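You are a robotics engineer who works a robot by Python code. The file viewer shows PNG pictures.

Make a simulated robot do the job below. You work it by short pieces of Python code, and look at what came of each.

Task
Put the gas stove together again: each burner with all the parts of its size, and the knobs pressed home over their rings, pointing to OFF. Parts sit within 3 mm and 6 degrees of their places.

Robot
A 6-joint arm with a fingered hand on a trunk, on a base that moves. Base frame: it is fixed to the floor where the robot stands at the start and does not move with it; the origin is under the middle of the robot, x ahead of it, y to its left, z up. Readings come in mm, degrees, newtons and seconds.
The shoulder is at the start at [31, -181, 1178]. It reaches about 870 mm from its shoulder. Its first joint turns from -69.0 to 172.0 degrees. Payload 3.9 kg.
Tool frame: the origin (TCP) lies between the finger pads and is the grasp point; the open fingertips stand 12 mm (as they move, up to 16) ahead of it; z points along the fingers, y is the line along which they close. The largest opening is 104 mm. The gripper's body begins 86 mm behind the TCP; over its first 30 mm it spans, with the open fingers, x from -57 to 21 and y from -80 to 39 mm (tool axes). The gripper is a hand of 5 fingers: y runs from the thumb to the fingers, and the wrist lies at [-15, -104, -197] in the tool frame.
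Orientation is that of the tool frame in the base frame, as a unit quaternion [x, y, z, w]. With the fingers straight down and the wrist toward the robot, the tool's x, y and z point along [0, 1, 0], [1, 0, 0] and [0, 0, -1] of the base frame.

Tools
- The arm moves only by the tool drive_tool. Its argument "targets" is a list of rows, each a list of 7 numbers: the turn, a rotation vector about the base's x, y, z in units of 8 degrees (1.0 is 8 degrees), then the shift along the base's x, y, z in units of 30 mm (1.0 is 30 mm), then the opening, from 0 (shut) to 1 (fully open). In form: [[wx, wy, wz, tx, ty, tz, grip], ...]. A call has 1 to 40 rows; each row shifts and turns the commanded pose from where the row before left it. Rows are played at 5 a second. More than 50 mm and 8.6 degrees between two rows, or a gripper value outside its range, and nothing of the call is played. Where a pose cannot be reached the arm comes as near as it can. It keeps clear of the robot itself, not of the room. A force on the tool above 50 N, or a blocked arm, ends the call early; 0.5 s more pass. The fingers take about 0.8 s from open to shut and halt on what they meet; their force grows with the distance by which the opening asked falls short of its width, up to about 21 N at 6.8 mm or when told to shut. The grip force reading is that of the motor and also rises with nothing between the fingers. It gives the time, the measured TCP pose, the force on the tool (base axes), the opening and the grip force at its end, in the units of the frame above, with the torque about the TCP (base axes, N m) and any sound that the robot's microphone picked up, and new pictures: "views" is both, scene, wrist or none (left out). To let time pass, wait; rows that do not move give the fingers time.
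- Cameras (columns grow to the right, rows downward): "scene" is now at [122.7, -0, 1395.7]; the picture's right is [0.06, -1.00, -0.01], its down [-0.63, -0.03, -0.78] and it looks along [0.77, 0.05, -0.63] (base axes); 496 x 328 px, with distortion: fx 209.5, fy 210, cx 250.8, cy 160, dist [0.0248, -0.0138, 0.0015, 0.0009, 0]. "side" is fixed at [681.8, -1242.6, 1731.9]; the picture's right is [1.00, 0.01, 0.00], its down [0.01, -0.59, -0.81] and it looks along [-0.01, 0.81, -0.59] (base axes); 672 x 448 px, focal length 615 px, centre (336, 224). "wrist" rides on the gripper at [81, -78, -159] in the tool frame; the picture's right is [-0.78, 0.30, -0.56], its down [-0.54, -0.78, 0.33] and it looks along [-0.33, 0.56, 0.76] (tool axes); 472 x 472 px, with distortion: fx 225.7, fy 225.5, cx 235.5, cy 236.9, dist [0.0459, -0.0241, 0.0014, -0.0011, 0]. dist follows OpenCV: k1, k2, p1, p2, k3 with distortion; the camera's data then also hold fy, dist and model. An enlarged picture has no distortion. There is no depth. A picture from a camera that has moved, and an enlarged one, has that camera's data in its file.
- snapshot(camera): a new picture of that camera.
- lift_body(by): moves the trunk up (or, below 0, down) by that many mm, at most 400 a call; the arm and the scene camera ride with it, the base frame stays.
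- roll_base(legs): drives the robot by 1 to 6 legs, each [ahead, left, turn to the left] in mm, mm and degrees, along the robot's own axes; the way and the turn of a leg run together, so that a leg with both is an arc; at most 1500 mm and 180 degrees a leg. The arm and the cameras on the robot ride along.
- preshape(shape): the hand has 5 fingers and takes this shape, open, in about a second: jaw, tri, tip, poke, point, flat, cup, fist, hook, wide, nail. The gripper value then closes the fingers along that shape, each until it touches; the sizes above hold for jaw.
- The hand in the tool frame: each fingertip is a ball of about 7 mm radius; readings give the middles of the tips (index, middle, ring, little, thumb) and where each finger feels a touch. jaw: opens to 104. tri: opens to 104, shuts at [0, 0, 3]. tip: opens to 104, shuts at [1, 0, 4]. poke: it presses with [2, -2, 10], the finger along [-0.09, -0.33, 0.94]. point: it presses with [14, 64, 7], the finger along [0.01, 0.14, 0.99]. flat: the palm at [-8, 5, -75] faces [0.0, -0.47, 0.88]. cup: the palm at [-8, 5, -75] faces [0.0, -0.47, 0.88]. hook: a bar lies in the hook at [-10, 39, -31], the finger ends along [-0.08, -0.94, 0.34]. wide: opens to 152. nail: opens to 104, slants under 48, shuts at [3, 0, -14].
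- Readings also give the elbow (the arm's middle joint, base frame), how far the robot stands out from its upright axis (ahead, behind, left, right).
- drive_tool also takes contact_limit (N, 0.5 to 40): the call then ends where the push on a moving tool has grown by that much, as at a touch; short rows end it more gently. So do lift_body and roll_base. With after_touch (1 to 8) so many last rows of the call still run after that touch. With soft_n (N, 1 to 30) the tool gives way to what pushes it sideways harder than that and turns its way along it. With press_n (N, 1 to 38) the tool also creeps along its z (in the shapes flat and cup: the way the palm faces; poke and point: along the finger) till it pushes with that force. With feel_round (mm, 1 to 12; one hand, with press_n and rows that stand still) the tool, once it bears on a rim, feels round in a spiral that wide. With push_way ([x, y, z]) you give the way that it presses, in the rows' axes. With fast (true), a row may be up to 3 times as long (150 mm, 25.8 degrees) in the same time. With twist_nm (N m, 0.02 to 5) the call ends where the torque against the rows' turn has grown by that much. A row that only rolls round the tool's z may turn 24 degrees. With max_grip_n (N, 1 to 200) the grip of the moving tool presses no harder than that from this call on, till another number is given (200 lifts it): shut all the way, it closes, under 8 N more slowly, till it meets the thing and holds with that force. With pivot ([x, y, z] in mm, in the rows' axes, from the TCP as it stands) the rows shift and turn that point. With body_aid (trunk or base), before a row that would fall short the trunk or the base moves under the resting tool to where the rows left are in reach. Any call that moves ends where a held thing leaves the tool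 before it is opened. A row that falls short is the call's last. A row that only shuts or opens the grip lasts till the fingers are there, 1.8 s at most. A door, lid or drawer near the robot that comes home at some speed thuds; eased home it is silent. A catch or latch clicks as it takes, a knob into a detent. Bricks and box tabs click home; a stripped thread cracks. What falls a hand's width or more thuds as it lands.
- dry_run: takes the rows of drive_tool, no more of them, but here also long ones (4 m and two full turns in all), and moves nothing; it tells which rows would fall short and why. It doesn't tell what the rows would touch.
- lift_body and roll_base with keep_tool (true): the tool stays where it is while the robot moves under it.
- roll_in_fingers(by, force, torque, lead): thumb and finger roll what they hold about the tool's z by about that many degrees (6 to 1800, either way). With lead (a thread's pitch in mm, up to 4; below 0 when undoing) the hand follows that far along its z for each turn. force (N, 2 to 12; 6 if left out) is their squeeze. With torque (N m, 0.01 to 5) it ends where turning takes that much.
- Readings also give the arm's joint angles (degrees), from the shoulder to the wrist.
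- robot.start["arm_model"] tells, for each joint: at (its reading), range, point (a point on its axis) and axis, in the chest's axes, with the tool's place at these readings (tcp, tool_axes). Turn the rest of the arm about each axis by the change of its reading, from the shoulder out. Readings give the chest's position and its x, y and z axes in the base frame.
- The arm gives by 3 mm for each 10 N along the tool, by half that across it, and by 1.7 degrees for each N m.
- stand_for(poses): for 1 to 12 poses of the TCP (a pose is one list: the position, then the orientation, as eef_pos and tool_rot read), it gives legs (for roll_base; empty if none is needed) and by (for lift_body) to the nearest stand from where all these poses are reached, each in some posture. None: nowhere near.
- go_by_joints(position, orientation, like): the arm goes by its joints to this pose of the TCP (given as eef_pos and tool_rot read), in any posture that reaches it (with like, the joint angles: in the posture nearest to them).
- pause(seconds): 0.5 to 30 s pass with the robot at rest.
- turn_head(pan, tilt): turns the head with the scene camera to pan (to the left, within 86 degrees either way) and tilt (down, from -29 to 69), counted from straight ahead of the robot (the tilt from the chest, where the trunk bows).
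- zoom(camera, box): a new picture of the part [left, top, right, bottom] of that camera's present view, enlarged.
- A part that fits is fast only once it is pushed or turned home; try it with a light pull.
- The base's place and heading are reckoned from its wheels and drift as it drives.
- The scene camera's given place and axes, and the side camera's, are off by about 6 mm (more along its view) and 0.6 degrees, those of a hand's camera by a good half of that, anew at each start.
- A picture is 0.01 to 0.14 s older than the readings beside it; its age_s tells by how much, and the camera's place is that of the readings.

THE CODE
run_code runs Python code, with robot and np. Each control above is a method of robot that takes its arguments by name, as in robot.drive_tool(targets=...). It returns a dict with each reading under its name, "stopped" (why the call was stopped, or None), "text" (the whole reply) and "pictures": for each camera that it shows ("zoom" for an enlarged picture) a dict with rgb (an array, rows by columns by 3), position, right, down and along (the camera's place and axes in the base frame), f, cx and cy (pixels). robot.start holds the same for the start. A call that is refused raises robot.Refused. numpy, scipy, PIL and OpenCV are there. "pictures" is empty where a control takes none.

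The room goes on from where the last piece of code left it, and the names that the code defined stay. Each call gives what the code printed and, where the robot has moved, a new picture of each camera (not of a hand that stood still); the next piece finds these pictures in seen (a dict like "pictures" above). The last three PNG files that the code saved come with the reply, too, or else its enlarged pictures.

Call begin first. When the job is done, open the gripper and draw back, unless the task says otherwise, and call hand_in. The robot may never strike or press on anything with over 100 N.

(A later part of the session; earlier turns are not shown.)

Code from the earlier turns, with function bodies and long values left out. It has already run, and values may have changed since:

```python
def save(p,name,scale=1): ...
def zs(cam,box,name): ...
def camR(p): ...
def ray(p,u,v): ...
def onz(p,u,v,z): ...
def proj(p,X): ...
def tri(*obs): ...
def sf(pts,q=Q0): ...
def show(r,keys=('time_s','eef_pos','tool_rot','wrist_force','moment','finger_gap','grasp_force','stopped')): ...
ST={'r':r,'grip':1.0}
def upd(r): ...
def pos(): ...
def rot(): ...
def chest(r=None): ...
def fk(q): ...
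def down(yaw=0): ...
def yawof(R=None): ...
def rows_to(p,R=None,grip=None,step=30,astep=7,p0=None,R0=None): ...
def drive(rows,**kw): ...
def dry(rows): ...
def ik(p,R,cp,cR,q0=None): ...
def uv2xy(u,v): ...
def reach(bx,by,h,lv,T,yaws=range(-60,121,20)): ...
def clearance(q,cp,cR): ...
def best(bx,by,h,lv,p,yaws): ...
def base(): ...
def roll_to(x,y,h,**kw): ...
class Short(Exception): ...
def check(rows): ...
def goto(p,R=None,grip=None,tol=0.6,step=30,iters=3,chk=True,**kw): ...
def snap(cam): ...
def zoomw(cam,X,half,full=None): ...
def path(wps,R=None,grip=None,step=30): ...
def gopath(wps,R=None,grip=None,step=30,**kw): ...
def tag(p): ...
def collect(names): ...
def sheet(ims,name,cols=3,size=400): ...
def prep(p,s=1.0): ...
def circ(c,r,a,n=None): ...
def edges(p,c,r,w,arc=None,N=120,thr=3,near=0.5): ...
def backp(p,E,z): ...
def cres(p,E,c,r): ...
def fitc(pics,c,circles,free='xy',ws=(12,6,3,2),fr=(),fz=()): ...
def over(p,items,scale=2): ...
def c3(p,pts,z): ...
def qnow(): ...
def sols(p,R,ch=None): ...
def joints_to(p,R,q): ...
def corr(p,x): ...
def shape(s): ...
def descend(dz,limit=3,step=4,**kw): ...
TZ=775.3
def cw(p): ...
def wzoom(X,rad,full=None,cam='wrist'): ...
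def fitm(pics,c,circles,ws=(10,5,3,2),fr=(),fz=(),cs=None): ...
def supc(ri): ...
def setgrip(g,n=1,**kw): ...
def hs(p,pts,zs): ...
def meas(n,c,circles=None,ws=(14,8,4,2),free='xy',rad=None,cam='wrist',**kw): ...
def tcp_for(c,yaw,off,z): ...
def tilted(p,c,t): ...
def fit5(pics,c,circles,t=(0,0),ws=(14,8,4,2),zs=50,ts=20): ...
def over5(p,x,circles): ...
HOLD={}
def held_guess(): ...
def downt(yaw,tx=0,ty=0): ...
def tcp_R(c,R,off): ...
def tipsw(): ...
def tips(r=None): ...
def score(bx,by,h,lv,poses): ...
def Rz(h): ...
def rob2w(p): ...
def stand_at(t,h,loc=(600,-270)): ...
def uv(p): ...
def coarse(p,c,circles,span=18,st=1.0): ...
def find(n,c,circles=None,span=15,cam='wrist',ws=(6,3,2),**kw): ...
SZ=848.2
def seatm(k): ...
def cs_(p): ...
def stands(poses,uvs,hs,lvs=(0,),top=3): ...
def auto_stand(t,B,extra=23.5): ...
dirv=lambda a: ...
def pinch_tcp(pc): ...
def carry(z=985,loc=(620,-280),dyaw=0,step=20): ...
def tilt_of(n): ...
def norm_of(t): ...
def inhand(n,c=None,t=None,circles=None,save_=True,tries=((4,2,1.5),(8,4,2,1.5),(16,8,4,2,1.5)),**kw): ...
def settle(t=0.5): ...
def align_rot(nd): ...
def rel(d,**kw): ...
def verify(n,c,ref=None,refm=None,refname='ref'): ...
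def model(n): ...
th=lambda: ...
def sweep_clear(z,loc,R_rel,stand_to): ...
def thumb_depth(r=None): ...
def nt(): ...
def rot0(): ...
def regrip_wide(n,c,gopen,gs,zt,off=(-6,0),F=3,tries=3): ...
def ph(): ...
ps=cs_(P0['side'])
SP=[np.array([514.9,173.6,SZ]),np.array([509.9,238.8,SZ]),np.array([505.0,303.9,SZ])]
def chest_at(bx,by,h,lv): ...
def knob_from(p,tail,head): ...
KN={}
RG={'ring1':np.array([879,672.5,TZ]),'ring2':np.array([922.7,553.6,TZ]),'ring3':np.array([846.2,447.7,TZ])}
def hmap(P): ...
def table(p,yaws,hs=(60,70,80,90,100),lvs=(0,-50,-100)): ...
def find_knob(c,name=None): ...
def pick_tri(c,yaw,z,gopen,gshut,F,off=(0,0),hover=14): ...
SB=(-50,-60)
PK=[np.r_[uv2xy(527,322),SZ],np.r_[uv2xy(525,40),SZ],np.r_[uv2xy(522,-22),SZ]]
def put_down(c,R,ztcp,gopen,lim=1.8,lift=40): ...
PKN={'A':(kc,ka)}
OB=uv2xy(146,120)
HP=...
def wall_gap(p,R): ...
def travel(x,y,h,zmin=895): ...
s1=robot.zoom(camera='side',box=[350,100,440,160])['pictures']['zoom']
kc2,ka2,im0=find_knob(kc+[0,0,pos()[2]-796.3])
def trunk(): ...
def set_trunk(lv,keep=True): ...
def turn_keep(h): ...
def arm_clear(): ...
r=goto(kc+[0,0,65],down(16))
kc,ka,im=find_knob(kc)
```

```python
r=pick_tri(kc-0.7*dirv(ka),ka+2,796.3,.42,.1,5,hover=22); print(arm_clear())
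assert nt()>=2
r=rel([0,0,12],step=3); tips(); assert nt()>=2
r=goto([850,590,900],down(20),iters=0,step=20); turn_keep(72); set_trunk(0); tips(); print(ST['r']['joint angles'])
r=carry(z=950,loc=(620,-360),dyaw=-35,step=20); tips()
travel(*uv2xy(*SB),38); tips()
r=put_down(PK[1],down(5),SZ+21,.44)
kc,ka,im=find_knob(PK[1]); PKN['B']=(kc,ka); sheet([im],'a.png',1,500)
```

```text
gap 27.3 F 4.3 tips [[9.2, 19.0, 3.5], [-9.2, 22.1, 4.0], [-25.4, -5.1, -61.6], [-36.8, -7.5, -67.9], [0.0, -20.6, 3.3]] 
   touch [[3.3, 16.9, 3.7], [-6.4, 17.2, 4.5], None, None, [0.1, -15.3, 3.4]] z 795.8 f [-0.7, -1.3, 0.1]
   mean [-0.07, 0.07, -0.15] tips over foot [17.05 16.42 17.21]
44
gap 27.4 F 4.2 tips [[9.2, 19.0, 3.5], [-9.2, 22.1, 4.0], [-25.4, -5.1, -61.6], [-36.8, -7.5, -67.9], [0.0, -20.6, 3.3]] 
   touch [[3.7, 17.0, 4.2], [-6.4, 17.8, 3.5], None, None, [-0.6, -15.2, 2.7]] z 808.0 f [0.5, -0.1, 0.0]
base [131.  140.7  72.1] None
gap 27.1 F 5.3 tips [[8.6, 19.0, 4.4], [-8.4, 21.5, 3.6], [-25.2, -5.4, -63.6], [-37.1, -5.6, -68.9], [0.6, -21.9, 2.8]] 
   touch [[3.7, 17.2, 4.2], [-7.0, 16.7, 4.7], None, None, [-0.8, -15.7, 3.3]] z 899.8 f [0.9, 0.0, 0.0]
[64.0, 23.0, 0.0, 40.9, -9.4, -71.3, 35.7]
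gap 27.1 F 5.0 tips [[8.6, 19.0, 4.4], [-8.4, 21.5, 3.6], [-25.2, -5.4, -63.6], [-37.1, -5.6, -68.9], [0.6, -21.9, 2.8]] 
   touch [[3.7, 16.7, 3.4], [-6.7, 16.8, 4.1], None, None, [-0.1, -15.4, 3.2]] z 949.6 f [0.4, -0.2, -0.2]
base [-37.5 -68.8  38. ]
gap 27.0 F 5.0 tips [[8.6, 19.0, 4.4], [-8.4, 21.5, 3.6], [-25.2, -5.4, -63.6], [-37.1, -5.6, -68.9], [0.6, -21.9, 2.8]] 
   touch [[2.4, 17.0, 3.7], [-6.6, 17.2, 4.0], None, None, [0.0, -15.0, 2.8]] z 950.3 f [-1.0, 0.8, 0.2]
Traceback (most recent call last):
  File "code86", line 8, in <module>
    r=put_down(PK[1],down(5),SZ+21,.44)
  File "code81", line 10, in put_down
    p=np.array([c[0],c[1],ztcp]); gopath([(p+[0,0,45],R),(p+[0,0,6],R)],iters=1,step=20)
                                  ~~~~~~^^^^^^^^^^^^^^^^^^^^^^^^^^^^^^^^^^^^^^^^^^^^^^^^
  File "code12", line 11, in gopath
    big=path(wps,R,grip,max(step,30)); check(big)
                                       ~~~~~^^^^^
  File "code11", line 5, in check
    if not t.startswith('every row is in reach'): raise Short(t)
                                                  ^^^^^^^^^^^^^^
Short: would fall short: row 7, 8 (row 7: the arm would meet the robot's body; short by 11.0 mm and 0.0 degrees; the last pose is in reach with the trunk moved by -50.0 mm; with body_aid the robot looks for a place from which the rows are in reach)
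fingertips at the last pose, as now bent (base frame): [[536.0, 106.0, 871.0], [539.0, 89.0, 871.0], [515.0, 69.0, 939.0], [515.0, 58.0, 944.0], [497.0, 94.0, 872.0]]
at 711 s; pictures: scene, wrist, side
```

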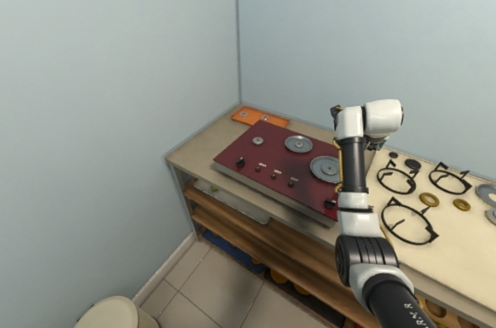

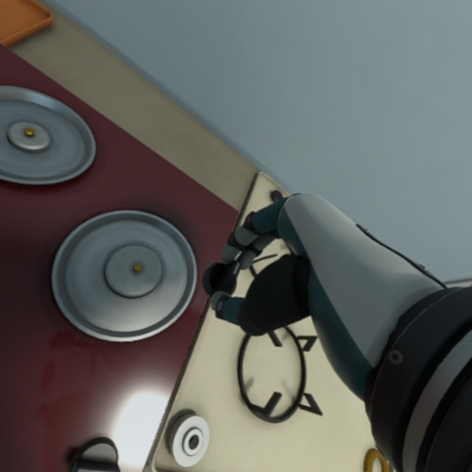

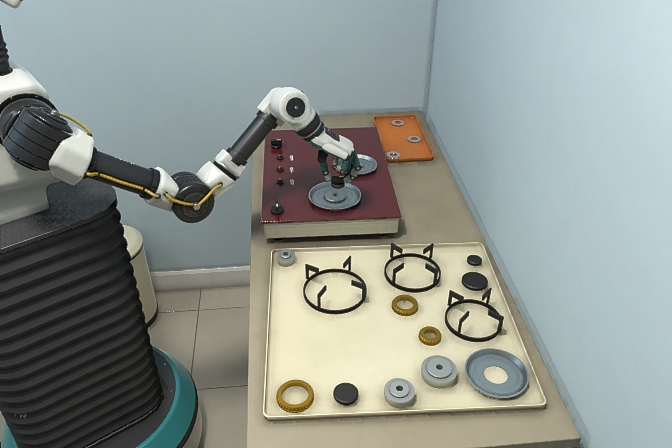

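```python
SB=(-120,-80)
travel(*uv2xy(*SB),38)
r=put_down(PK[1],down(5),SZ+21,.44)
kc,ka,im=find_knob(PK[1]); PKN['B']=(kc,ka); sheet([im],'a.png',1,500)
```

```text
base [-112.1  -89.2   37.7]
down at 0.4 True
knob at [519.76  95.3  848.2 ] points -0.4 mark [ 2.6  11.23]
at 721 s; pictures: scene, wrist, side, a.png
```

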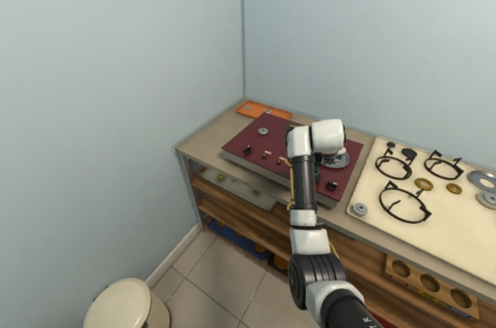

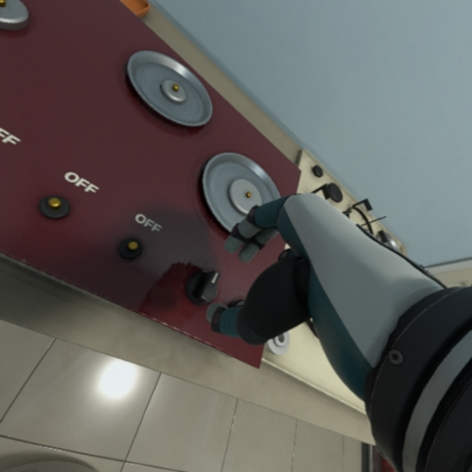

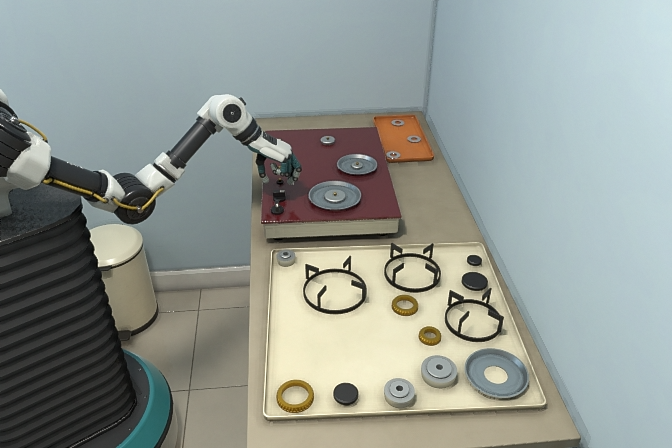

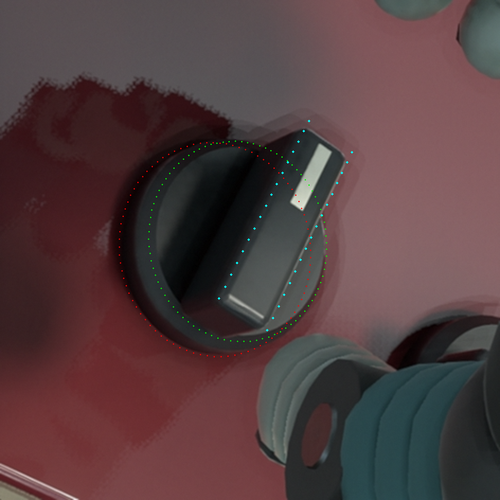

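```python
r=carry(z=950,loc=(620,-360),dyaw=-25,step=30); travel(*OB,72); b=base()
def table(p,Rs,hs=(70,80,90,100),lvs=(0,-40,-80,-120),up=60):
    for nm,R in Rs:
        out=[]
        for h in hs:
            for lv in lvs:
                s,info=score(b[0],b[1],h,lv,[(np.array(p,float),R),(np.array(p,float)+[0,0,up],R)])
                if info: out.append((round(s),h,lv,info[0][1]))
        out.sort(reverse=True); print('  ',nm,out[:4],'wall',round(wall_gap(p,R)))
SPOT=np.r_[uv2xy(925,445),TZ]
print('spot',SPOT); table(SPOT+[0,0,-7],[(y,down(y)) for y in (35,45,55,65)])
print('ring1'); table(RG['ring1']+[0,0,10],[((y,t),downt(y,-t)) for y in (35,50) for t in (15,25)])
print('ring2'); table(RG['ring2']+[0,0,10],[((y,t),downt(y,-t)) for y in (40,) for t in (0,15)])
print('ring3'); table(RG['ring3']+[0,0,10],[((y,t),downt(y,-t)) for y in (70,85) for t in (0,)])
```

```text
base [139.1 142.   71.4]
spot [871.58 542.32 775.3 ]
   35 [(19, 80, 0, 51), (17, 70, -40, 38), (16, 80, -40, 27), (10, 90, 0, 51)] wall 42
   45 [(20, 80, -40, 33), (19, 80, 0, 51), (18, 70, -40, 43), (7, 90, 0, 51)] wall 41
   55 [(23, 80, -40, 42), (17, 80, 0, 51), (16, 70, -40, 51), (8, 80, -80, 13)] wall 43
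   65 [(22, 80, -40, 51), (13, 80, -80, 22), (11, 80, 0, 51), (10, 70, -40, 51)] wall 47
ring1
   (35, 15) [(13, 90, -40, 36), (11, 100, 0, 44), (8, 80, -80, 14), (6, 100, -40, 39)] wall 27
   (35, 25) [(3, 100, 0, 5), (3, 100, -40, 5), (3, 90, -40, 5), (3, 80, -40, 5)] wall 34
   (50, 15) [(15, 90, -40, 34), (11, 80, -80, 19), (10, 100, 0, 34), (9, 90, -80, 15)] wall 25
   (50, 25) [(3, 90, -40, 5), (3, 80, -40, 5), (3, 70, -80, 5), (2, 90, 0, 5)] wall 31
ring2
   (40, 0) [(17, 80, -80, 37), (10, 90, -40, 70), (6, 70, -120, 11), (3, 80, -40, 73)] wall -11
   (40, 15) [(18, 80, -40, 30), (14, 80, 0, 34), (14, 70, -40, 34), (10, 90, 0, 34)] wall -5
ring3
   (70, 0) [(26, 70, 0, 61), (20, 70, -40, 35), (10, 70, -80, 17), (5, 70, -120, 12)] wall 86
   (85, 0) [(26, 70, 0, 68), (21, 70, -40, 47), (14, 70, -80, 23), (5, 70, -120, 8)] wall 99
at 728 s; pictures: scene, wrist, side
```

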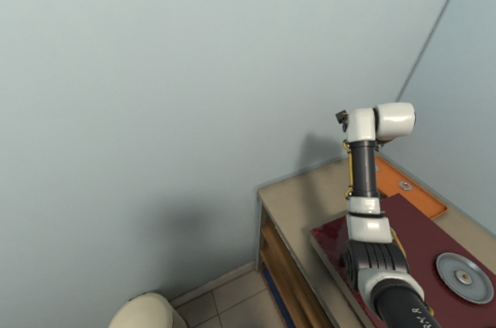

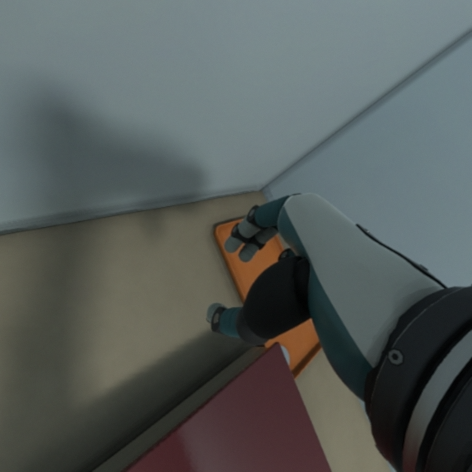

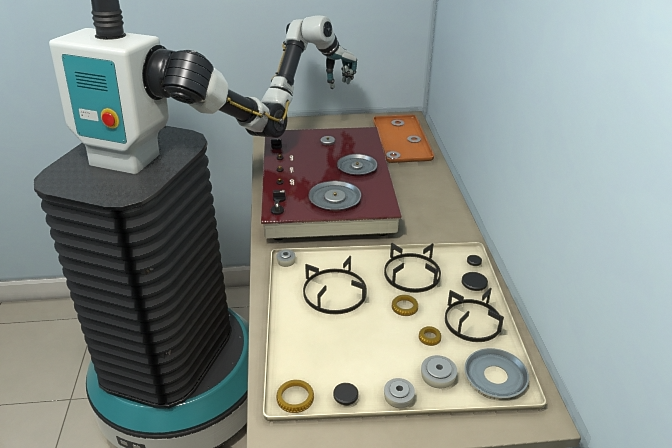

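```python
RINGM=[[21.6,3],[11.3,3]]
def tipw(i=0): return pos()+rot().apply(ST['r']['fingertips'][i])
PT=np.array([2.1,0.2,3.1])
def drag(name,dest,R):
    c=RG[name]
    goto(c+[0,0,50]-R.apply(PT)-12*dirv(yawof(R)),R,iters=1); settle()
    c,im=find(name,c,RINGM,span=14)
    goto(c+[0,0,16]-R.apply(PT),R,iters=2); print('clear',arm_clear(),ST['r']['elbow'])
    r=descend(14,1.8,1.5); h=(pos()+rot().apply(PT))[2]-TZ; print('tip centre over floor',round(h,1),r['stopped'] is not None,r.get('touch'))
    assert h<9.2
    d=np.array(dest)-c; d[2]=0; u=d/np.linalg.norm(d)
    r=rel(d+5*u+[0,0,0.3],step=4); r=settle(.5); print(r['mean force'],(pos()+rot().apply(PT))[2]-TZ)
    r=rel(-3*u); r=rel([0,0,42]-12*dirv(yawof()),step=12); settle()
    c2,im2=find(name,dest,RINGM,span=14); RG[name]=c2; print(uv(c2)); return [im,im2]
r=goto([860,540,900],down(30)); turn_keep(82); set_trunk(-40); shape('poke'); settle(1)
ims=drag('ring2',np.r_[uv2xy(935,440),TZ],downt(28,-15))
sheet(ims,'a.png',2,500)
```

```text
base [142.3 137.   81.9] None
ring2 at [920.63 554.62 775.3 ] moved [-2.07  1.02] (0.63, 79, 111) 
clear 23 [579.2, 240.0, 934.7]
tip centre over floor 5.1 True [[5.4, 2.9, 10.9], None, None, None, None]
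[-0.07, 0.07, 0.94] 5.950904144759193
ring2 at [878.12 538.31 775.3 ] moved [-3.94 -0.12] (0.53, 90, 108) 
[931.16 440.35]
at 751 s; pictures: scene, wrist, side, a.png
```

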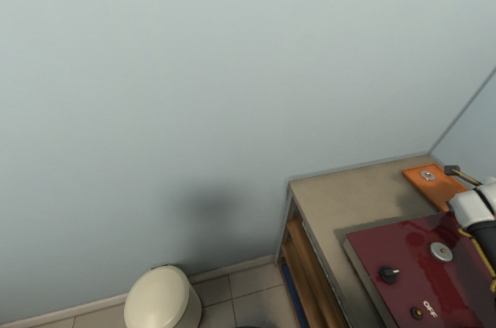

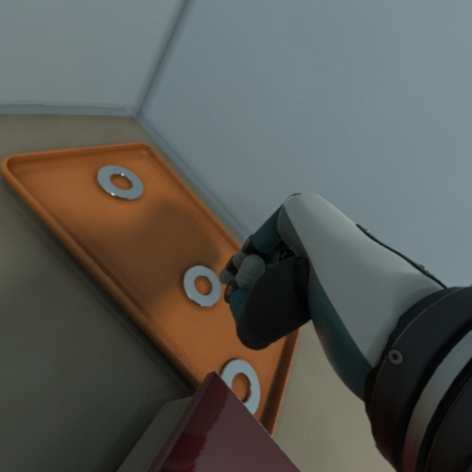

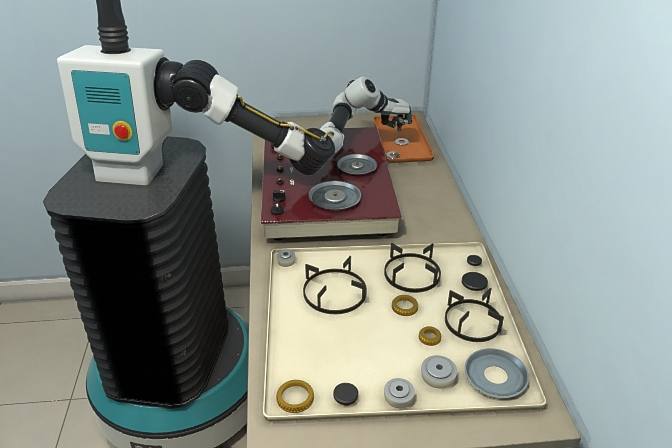

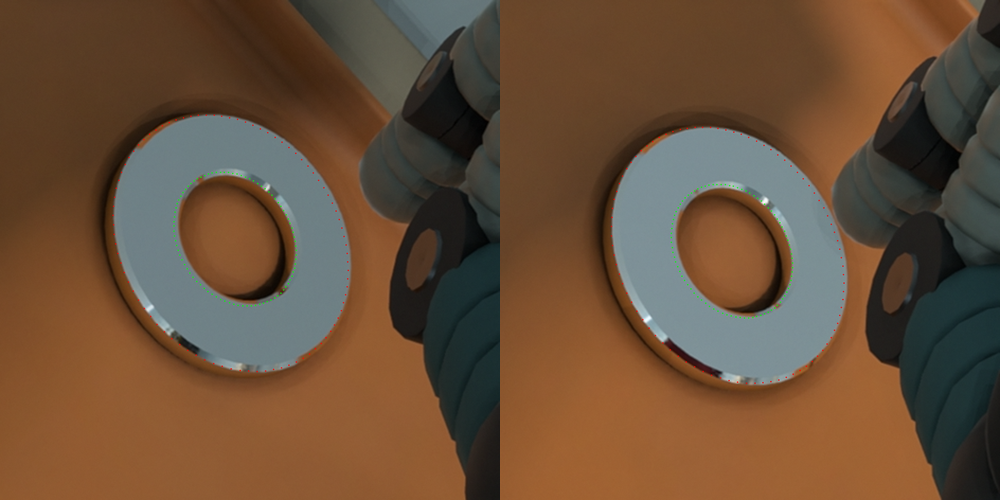

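```python
def pre(p,R):
    cp,cR=chest(); e,q,el,m=ik(p,R,cp,cR,qnow()); return round(e,1),round(m),round(clearance(q,cp,cR)),el.round(0),round(wall_gap(p,R))
print(arm_clear(),ST['r']['elbow'])
r=goto([860,580,880],downt(40,-12)); turn_keep(90); settle()
R=downt(42,-14); d1=np.r_[uv2xy(928,505),TZ]
print(pre(RG['ring1']+[0,0,9],R),pre(d1+[0,0,9],R))
assert pre(d1+[0,0,9],R)[2]>15
ims=drag('ring1',d1,R)
r=goto([850,540,890],down(55)); set_trunk(0); turn_keep(70); settle()
R=down(78); d3=np.r_[uv2xy(935,372),TZ]
print(pre(RG['ring3']+[0,0,9],R),pre(d3+[0,0,9],R))
sheet(ims,'a.png',2,500)
```

```text
32 [598.0, 168.7, 948.8]
base [141.6 136.6  87.3] None
(0.0, 35, 35, array([548., 353., 970.]), 25) (0.0, 65, 30, array([588., 235., 945.]), 44)
ring1 at [878.72 672.29 775.3 ] moved [-0.28 -0.21] (0.6, 83, 102) 
clear 48 [551.3, 338.5, 961.9]
tip centre over floor 5.0 True None
[0.2, 0.48, 2.36] 5.838021117513449
ring1 at [864.49 601.62 775.3 ] moved [-3.59 -0.68] (0.52, 88, 108) 
[924.45 504.76]
Traceback (most recent call last):
  File "code90", line 10, in <module>
    r=goto([850,540,890],down(55)); set_trunk(0); turn_keep(70); settle()
  File "code11", line 9, in goto
    if chk and np.linalg.norm(p-pos())+np.degrees((R*rot().inv()).magnitude())>8: check(rows)
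                                                                                  ~~~~~^^^^^^
  File "code11", line 5, in check
    if not t.startswith('every row is in reach'): raise Short(t)
                                                  ^^^^^^^^^^^^^^
Short: would fall short: row 2, 3 (row 2: the arm can't take that pose from this posture; short by 13.0 mm and 3.0 degrees; the last pose is in reach with the trunk moved by 50.0 mm; with body_aid the robot looks for a place from which the rows are in reach)
fingertips at the last pose, as now bent (base frame): [[849.0, 541.0, 886.0], [856.0, 530.0, 935.0], [867.0, 518.0, 943.0], [876.0, 510.0, 950.0], [844.0, 540.0, 930.0]]
at 771 s; pictures: scene, wrist, side, 1179_zoom.png, 1191_zoom.png
```

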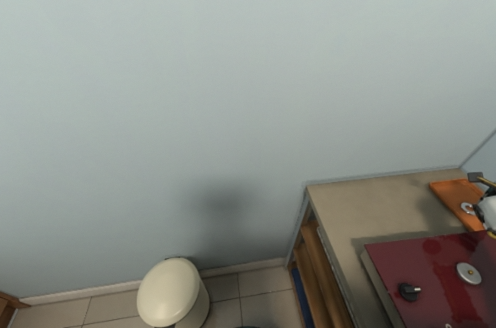

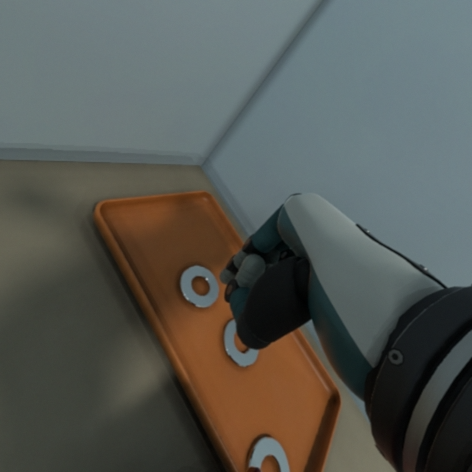

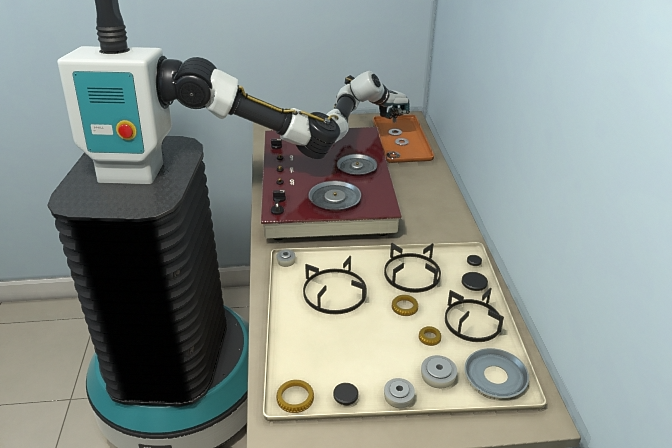

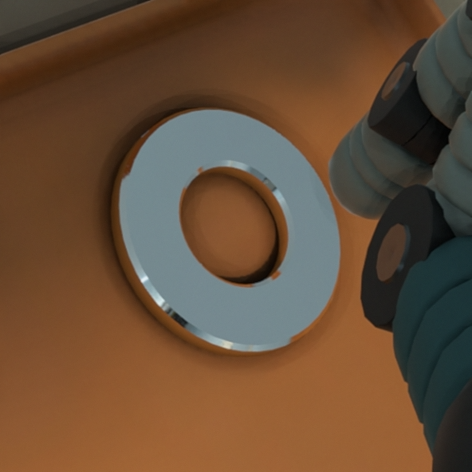

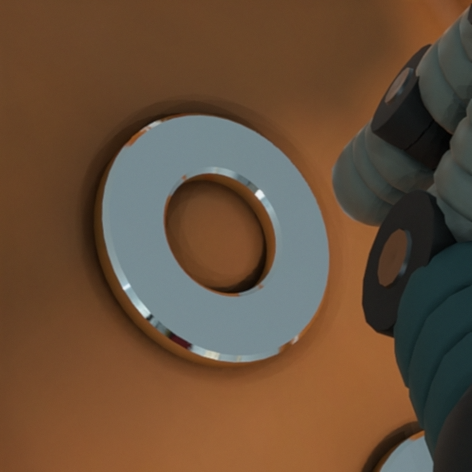

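```python
c=RG['ring1']; yaw=48; R=down(yaw)
print(pre(c+[0,0,-7],R),pre(c+[0,0,50],R))
r=goto(c+[0,0,70],R); shape('nail'); r=setgrip(.49,3); tips()
NO=(0.8,-0.7)
r=goto(tcp_for(c,yaw,NO,TZ+25),R); settle(); c,im=find('ring',c,RINGM,span=6)
r=goto(tcp_for(c,yaw,NO,TZ+4),R); settle(); c,im=find('ring',c,RINGM,span=3)
r=rel(tcp_for(c,yaw,NO,TZ+2)-pos())
r=descend(14,2,1.5); show(r); tips(); print(tipsw()-c, arm_clear())
z=wzoom(c,40); s1=robot.zoom(camera='side',box=[365,105,435,152])['pictures']['zoom']
sheet([over(z,[(c,RINGM)]),s1],'a.png',2,700)
```

```text
(0.0, 49, 49, array([580., 296., 964.]), 42) (0.0, 51, 65, array([594., 286., 980.]), 42)
gap 51.7 F 0.0 tips [[1.0, 31.3, -11.8], [-8.8, -4.6, -46.6], [-25.3, -7.3, -55.6], [-36.6, -8.3, -62.6], [0.4, -33.3, -11.4]] 
   touch None z 844.7 f [-0.3, 0.3, -0.1]
ring at [864.79 603.01 775.3 ] moved [0.3  1.39] (0.6, 110, 140) 
ring at [864.28 603.48 775.3 ] moved [-0.51  0.47] (0.52, 113, 146) 
{'time_s': 786.7, 'eef_pos': [866.0, 603.1, 770.0], 'tool_rot': [0.357, 0.934, 0.002, -0.001], 'wrist_force': [-0.3, -0.8, 0.9], 'moment': [0.01, -0.01, 0.02], 'finger_gap': 50.5, 'grasp_force': 0.1, 'stopped': "stopped in row 9: the force on the tool changed by as much as was asked; the commanded pose now lies on the row's line, as far along as the tool got"}
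gap 50.5 F 0.1 tips [[1.7, 31.3, -11.5], [-8.8, -4.6, -46.6], [-25.3, -6.8, -54.8], [-36.6, -8.3, -62.6], [-0.5, -34.0, -13.4]] 
   touch [[4.4, 29.7, -4.0], None, None, None, [-3.1, -29.1, -4.0]] z 770.0 f [-0.3, -0.8, 0.9]
[[ 21.33  24.03   6.3 ]
 [  5.23  -9.88  41.26]
 [ 16.06 -22.56  49.4 ]
 [ 23.48 -31.25  57.15]
 [-20.58 -26.1    8.  ]] 50
at 787 s; pictures: scene, wrist, side, a.png
```

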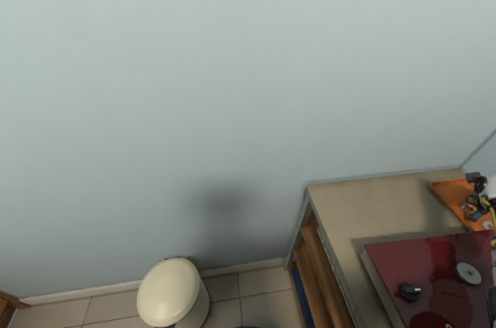

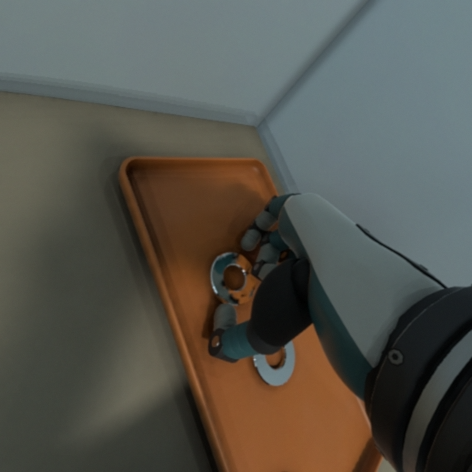

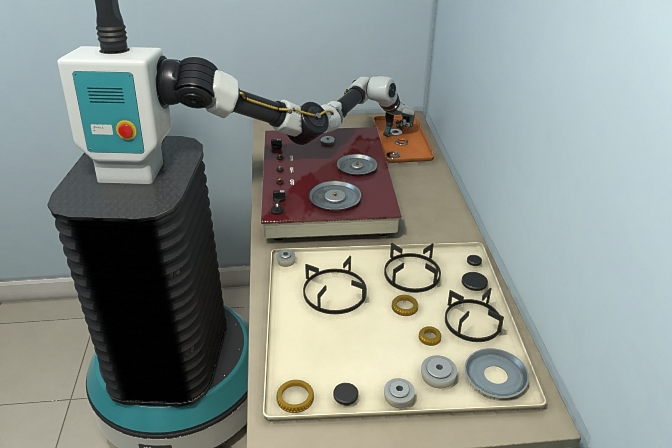

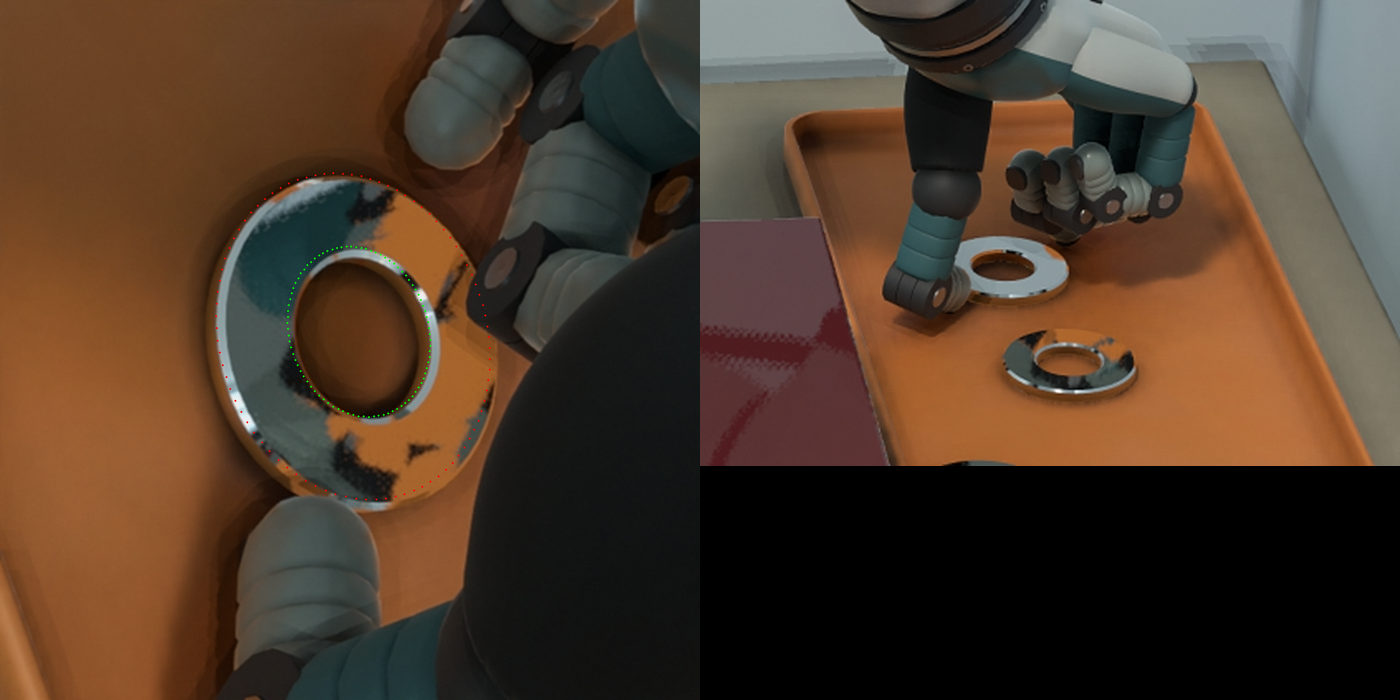

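```python
g=ST['grip']
r=drive([[0,0,0,0,0,0,g]]*4,press_n=3); tips()
r=drive([[0,0,0,0,0,0,0]]*5,press_n=3,max_grip_n=5); tips()
z0=wzoom(c,34)
r=drive([[0,0,0,0,0,8/30,0]]+[[0,0,0,0,0,0,0]]*3); tips()
z=wzoom(c+[0,0,8],34); s1=robot.zoom(camera='side',box=[372,112,422,145])['pictures']['zoom']
sheet([z0,z,s1],'a.png',3,520)
```

```text
gap 51.6 F 0.1 tips [[0.1, 32.6, -11.2], [-8.8, -4.6, -46.6], [-25.3, -6.8, -54.8], [-36.6, -8.3, -62.6], [1.5, -34.4, -11.1]] 
   touch [[5.1, 30.6, -3.8], None, None, None, [-2.8, -29.3, -3.9]] z 770.4 f [0.1, -0.5, 3.1]
gap 37.9 F 5.9 tips [[2.1, 25.4, -13.8], [-9.2, -3.1, -52.6], [-25.2, -6.5, -60.0], [-36.7, -8.2, -66.2], [3.0, -27.1, -15.1]] 
   touch [[-1.1, 21.4, -8.5], None, None, None, [2.8, -22.3, -8.6]] z 767.4 f [0.4, -1.3, 2.3]
gap 37.6 F 5.4 tips [[2.1, 25.4, -13.8], [-9.4, -3.4, -57.2], [-25.1, -6.4, -64.4], [-37.1, -6.6, -68.4], [3.0, -27.1, -15.1]] 
   touch [[-0.2, 20.7, -7.4], None, None, None, [3.6, -21.8, -8.6]] z 774.9 f [-0.4, -0.4, -0.8]
at 791 s; pictures: scene, wrist, side, a.png
```

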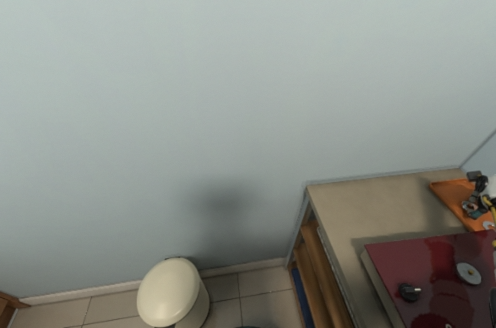

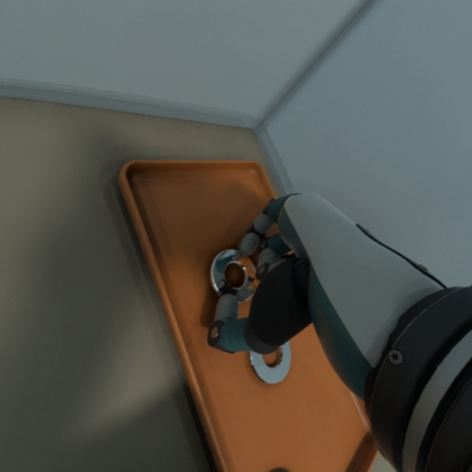

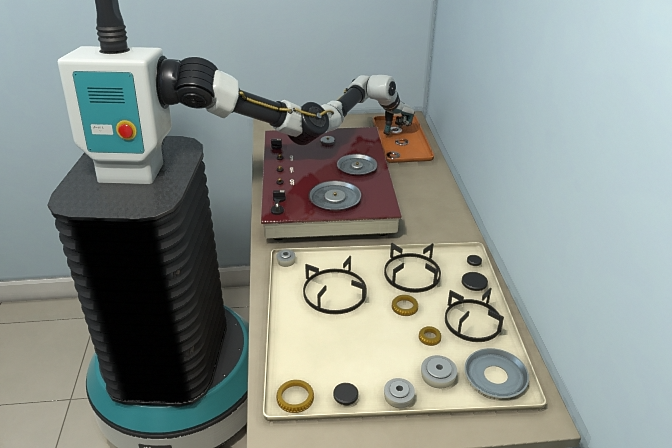

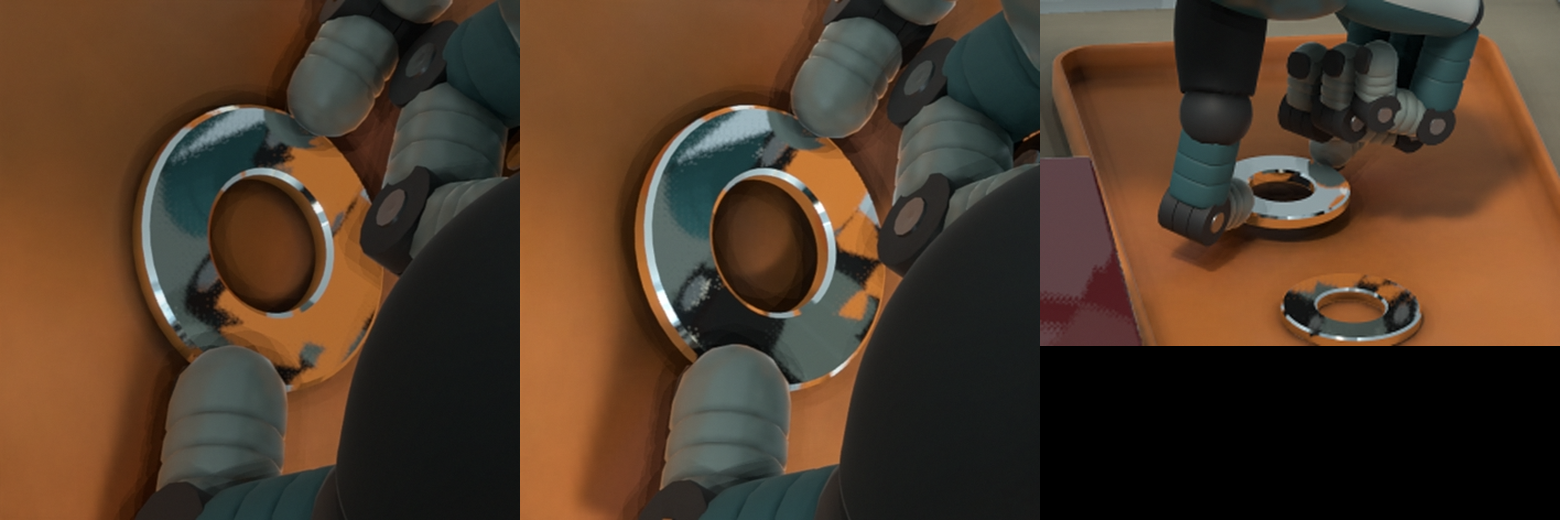

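```python
RINGM=[[21,3],[12,3,(70,290)],[11,2,(110,250)],[22,2,(-80,80)]]
r=settle(4); tips()
x,off,im0=inhand('ring',pos()+rot().apply([1,-.5,-6.7]),circles=RINGM,zs=1,ts=3)
assert nt()==2
r=rel([0,0,40],step=8); r=goto([855,590,900],down(35),iters=0,step=15); tips()
turn_keep(72); set_trunk(0); tips()
r=carry(z=930,loc=(630,-350),dyaw=-15,step=20); tips(); assert nt()==2
print(sweep_clear(930,(630,-350),-15,(*uv2xy(-90,-60),56)))
travel(*uv2xy(-90,-60),56); tips()
x,off,im1=inhand('ring',circles=RINGM,zs=1,ts=3)
R=down(50); r=goto(SP[2]+[15,-35,45]-R.apply(HOLD['off']),R,step=20); settle()
BOSS=[[10.1,3.5],[3.8,13.5]]
s,im2=find('boss',SP[2],BOSS,span=12)
sheet([im0,im1,im2],'a.png',3,500)
```

```text
gap 36.2 F 4.9 tips [[2.1, 25.5, -14.5], [-9.4, -3.4, -57.2], [-24.7, -5.1, -64.1], [-37.1, -6.6, -68.4], [1.7, -28.0, -14.2]] 
   touch [[-1.2, 20.9, -8.3], None, None, None, [3.3, -22.7, -7.1]] z 774.9 f [-0.2, -0.6, 0.3]
ring in hand: at [862.86 603.99 781.78] tilt [-0.73 -0.12] tool off [ 1.26 -4.06 -6.89] (0.39, 126, 127)
gap 35.8 F 4.9 tips [[2.1, 25.5, -14.5], [-9.4, -3.4, -57.2], [-24.7, -5.1, -64.1], [-37.1, -6.6, -68.4], [2.3, -28.2, -14.0]] 
   touch [[-1.4, 21.1, -8.0], None, None, None, [3.6, -22.5, -7.2]] z 899.8 f [0.2, 1.2, -0.7]
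base [138.7 136.3  72.2] None
gap 36.6 F 5.2 tips [[2.3, 25.7, -12.4], [-9.4, -3.4, -57.2], [-24.7, -5.1, -64.1], [-37.1, -6.6, -68.4], [2.2, -27.2, -15.0]] 
   touch [[-2.1, 21.4, -6.8], None, None, None, [4.4, -22.1, -7.8]] z 900.5 f [-0.5, 0.3, 0.0]
gap 37.9 F 3.1 tips [[1.6, 26.2, -13.7], [-8.6, -4.0, -53.6], [-25.1, -6.3, -62.5], [-35.6, -7.0, -66.5], [0.8, -27.4, -14.9]] 
   touch [[-1.4, 20.4, -7.6], None, None, None, [4.3, -22.2, -7.7]] z 930.7 f [0.7, 0.3, 0.5]
46
base [-83.9 -74.2  56.8]
gap 36.2 F 2.9 tips [[1.5, 24.8, -14.0], [-8.2, -4.7, -52.3], [-25.1, -5.6, -60.9], [-35.6, -7.5, -66.0], [1.5, -28.0, -14.1]] 
   touch [[-1.7, 20.5, -8.0], None, None, None, [4.0, -23.0, -7.3]] z 929.8 f [-0.1, -0.9, -0.1]
ring in hand: at [553.85 259.18 936.74] tilt [-2.14 -0.96] tool off [ 0.26 -2.42 -6.94] (0.35, 116, 117)
boss at [501.75 308.57 848.2 ] moved [-3.25  4.67] (0.26, 178, 192)
at 812 s; pictures: scene, wrist, side, a.png
```

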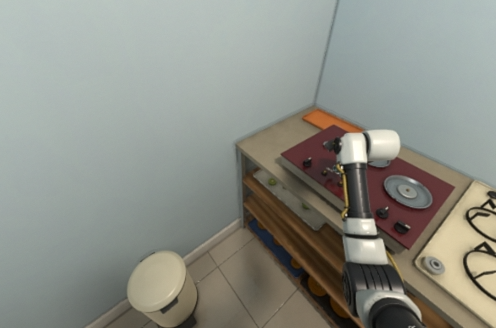

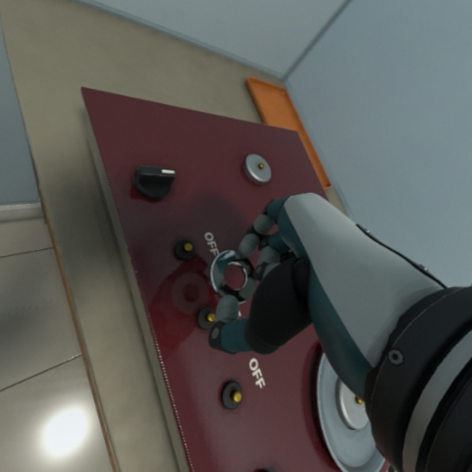

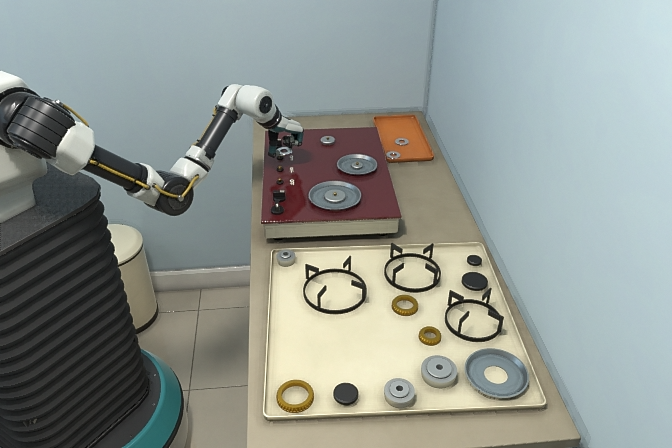

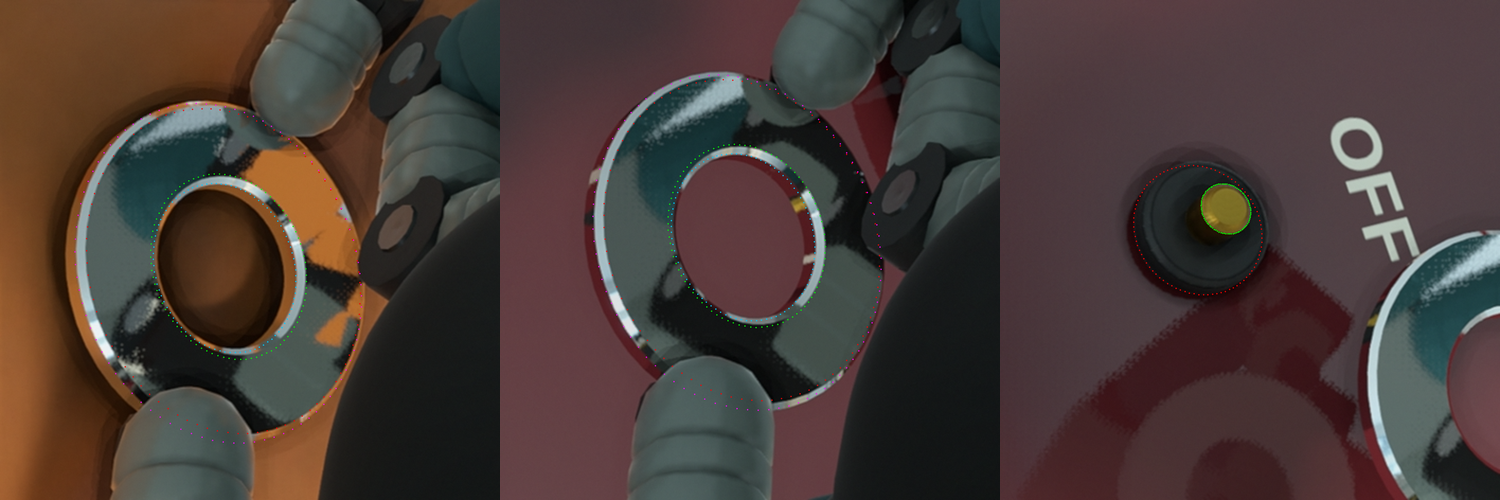

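```python
RINGM=[[21.3,3],[11.8,3,(70,290)],[11,2,(110,250)],[22.3,2,(-80,80)],[11,2.2,(-60,60)]]
R=align_rot(np.array([0,0,1.])); R=down(50)
r=goto(s+[0,0,22]-R.apply(HOLD['off']),R,step=12); r=rel([0,0,-14],step=3); settle()
x,off,im1=inhand('ring',circles=RINGM,zs=1,ts=3)
z=wzoom(s+[0,0,6],24); s2,CC,qq=fitc([z],s,[[3.8,13.5]],ws=(8,4,2)); print('pin',s2,qq,'ring-pin',x[:3]-s2)
s1=robot.zoom(camera='side',box=[258,140,303,170])['pictures']['zoom']
sheet([im1,over(z,[(s2,BOSS)]),s1],'a.png',3,520)
```

```text
ring in hand: at [501.67 310.88 855.97] tilt [-0.53 -0.73] tool off [ 1.98 -2.07 -6.27] (0.33, 181, 187)
pin [500.6  309.23 848.2 ] (0.21, 118, 120) ring-pin [1.06 1.65 7.77]
at 817 s; pictures: scene, wrist, side, a.png
```

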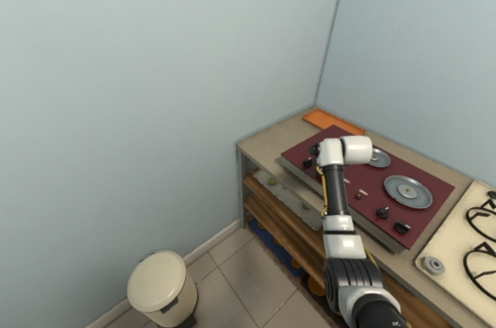

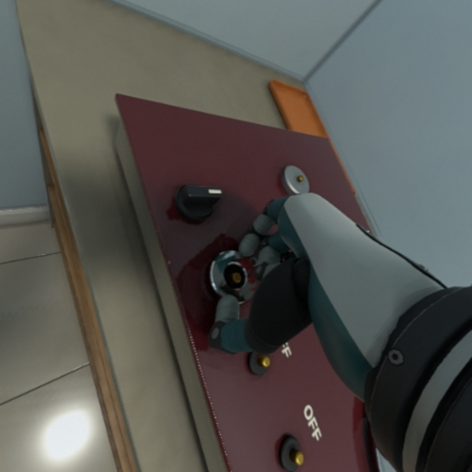

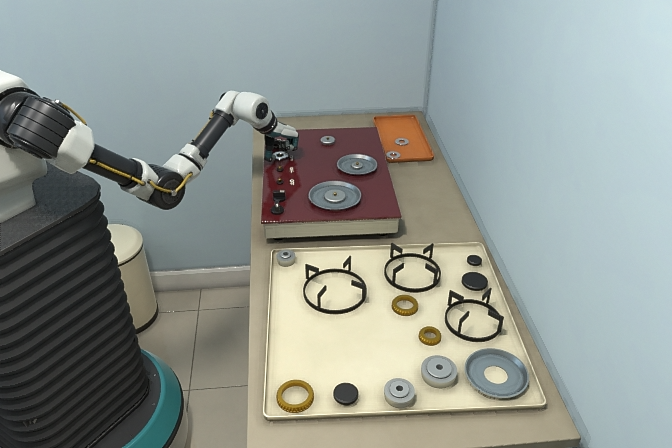

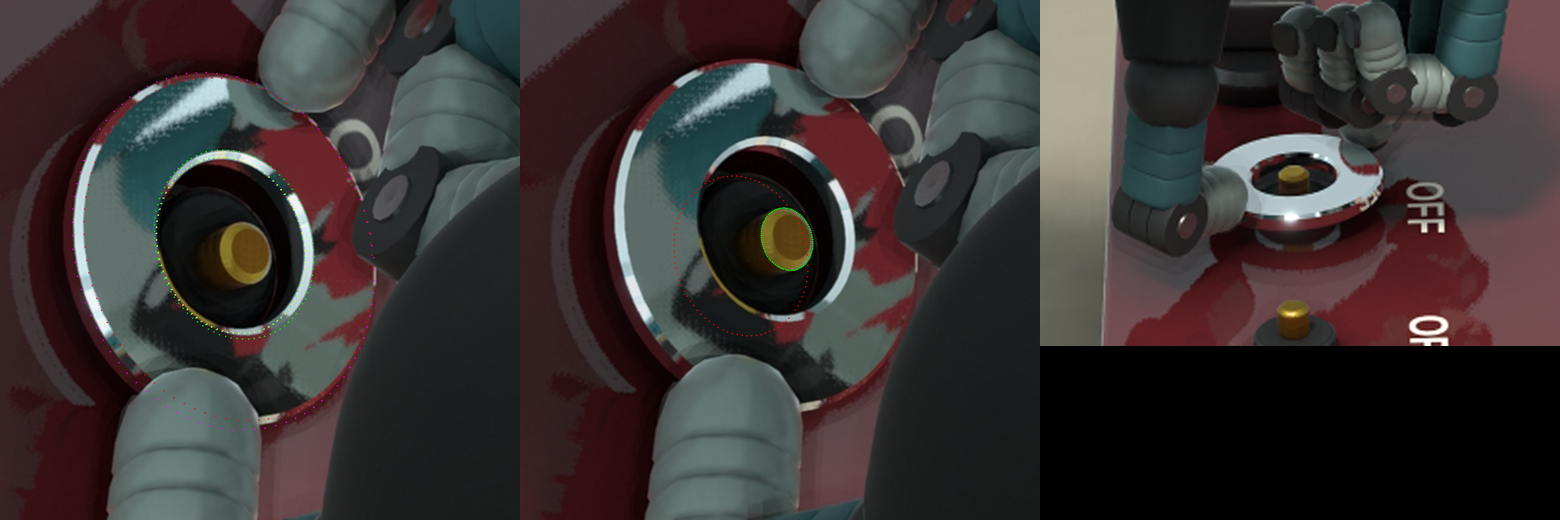

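```python
z0=pos()[2]-7.8
r=rel([-.7,-1.4,0]); r=descend(11,2,1.2); print('ring foot over stove',round(pos()[2]-z0,1),r['stopped'] is not None); tips()
x,off,im1=inhand('ring',circles=RINGM,zs=1,ts=3)
if pos()[2]-z0<1.8:
    r=rel([0,0,0.8]); r=drive([[0,0,0,0,0,0,g] for g in (.40,.44,.48,.48,.48)]); tips(); r=rel([0,0,35],step=7); settle()
z=wzoom(s+[0,0,4],26); s1=robot.zoom(camera='side',box=[258,140,303,170])['pictures']['zoom']
sheet([im1,z,s1],'a.png',3,520)
```

```text
ring foot over stove 2.4 True
gap 36.1 F 3.1 tips [[1.5, 24.8, -14.0], [-8.2, -4.7, -52.3], [-25.1, -5.6, -60.9], [-35.6, -7.5, -66.0], [1.7, -26.1, -15.0]] 
   touch [[-2.3, 20.8, -8.1], None, None, None, [1.0, -22.1, -7.4]] z 844.3 f [0.8, 0.2, 0.1]
ring in hand: at [503.03 308.16 850.03] tilt [-1.51 -0.78] tool off [ 0.76 -1.86 -5.73] (0.42, 163, 166)
at 819 s; pictures: scene, wrist, side, a.png
```

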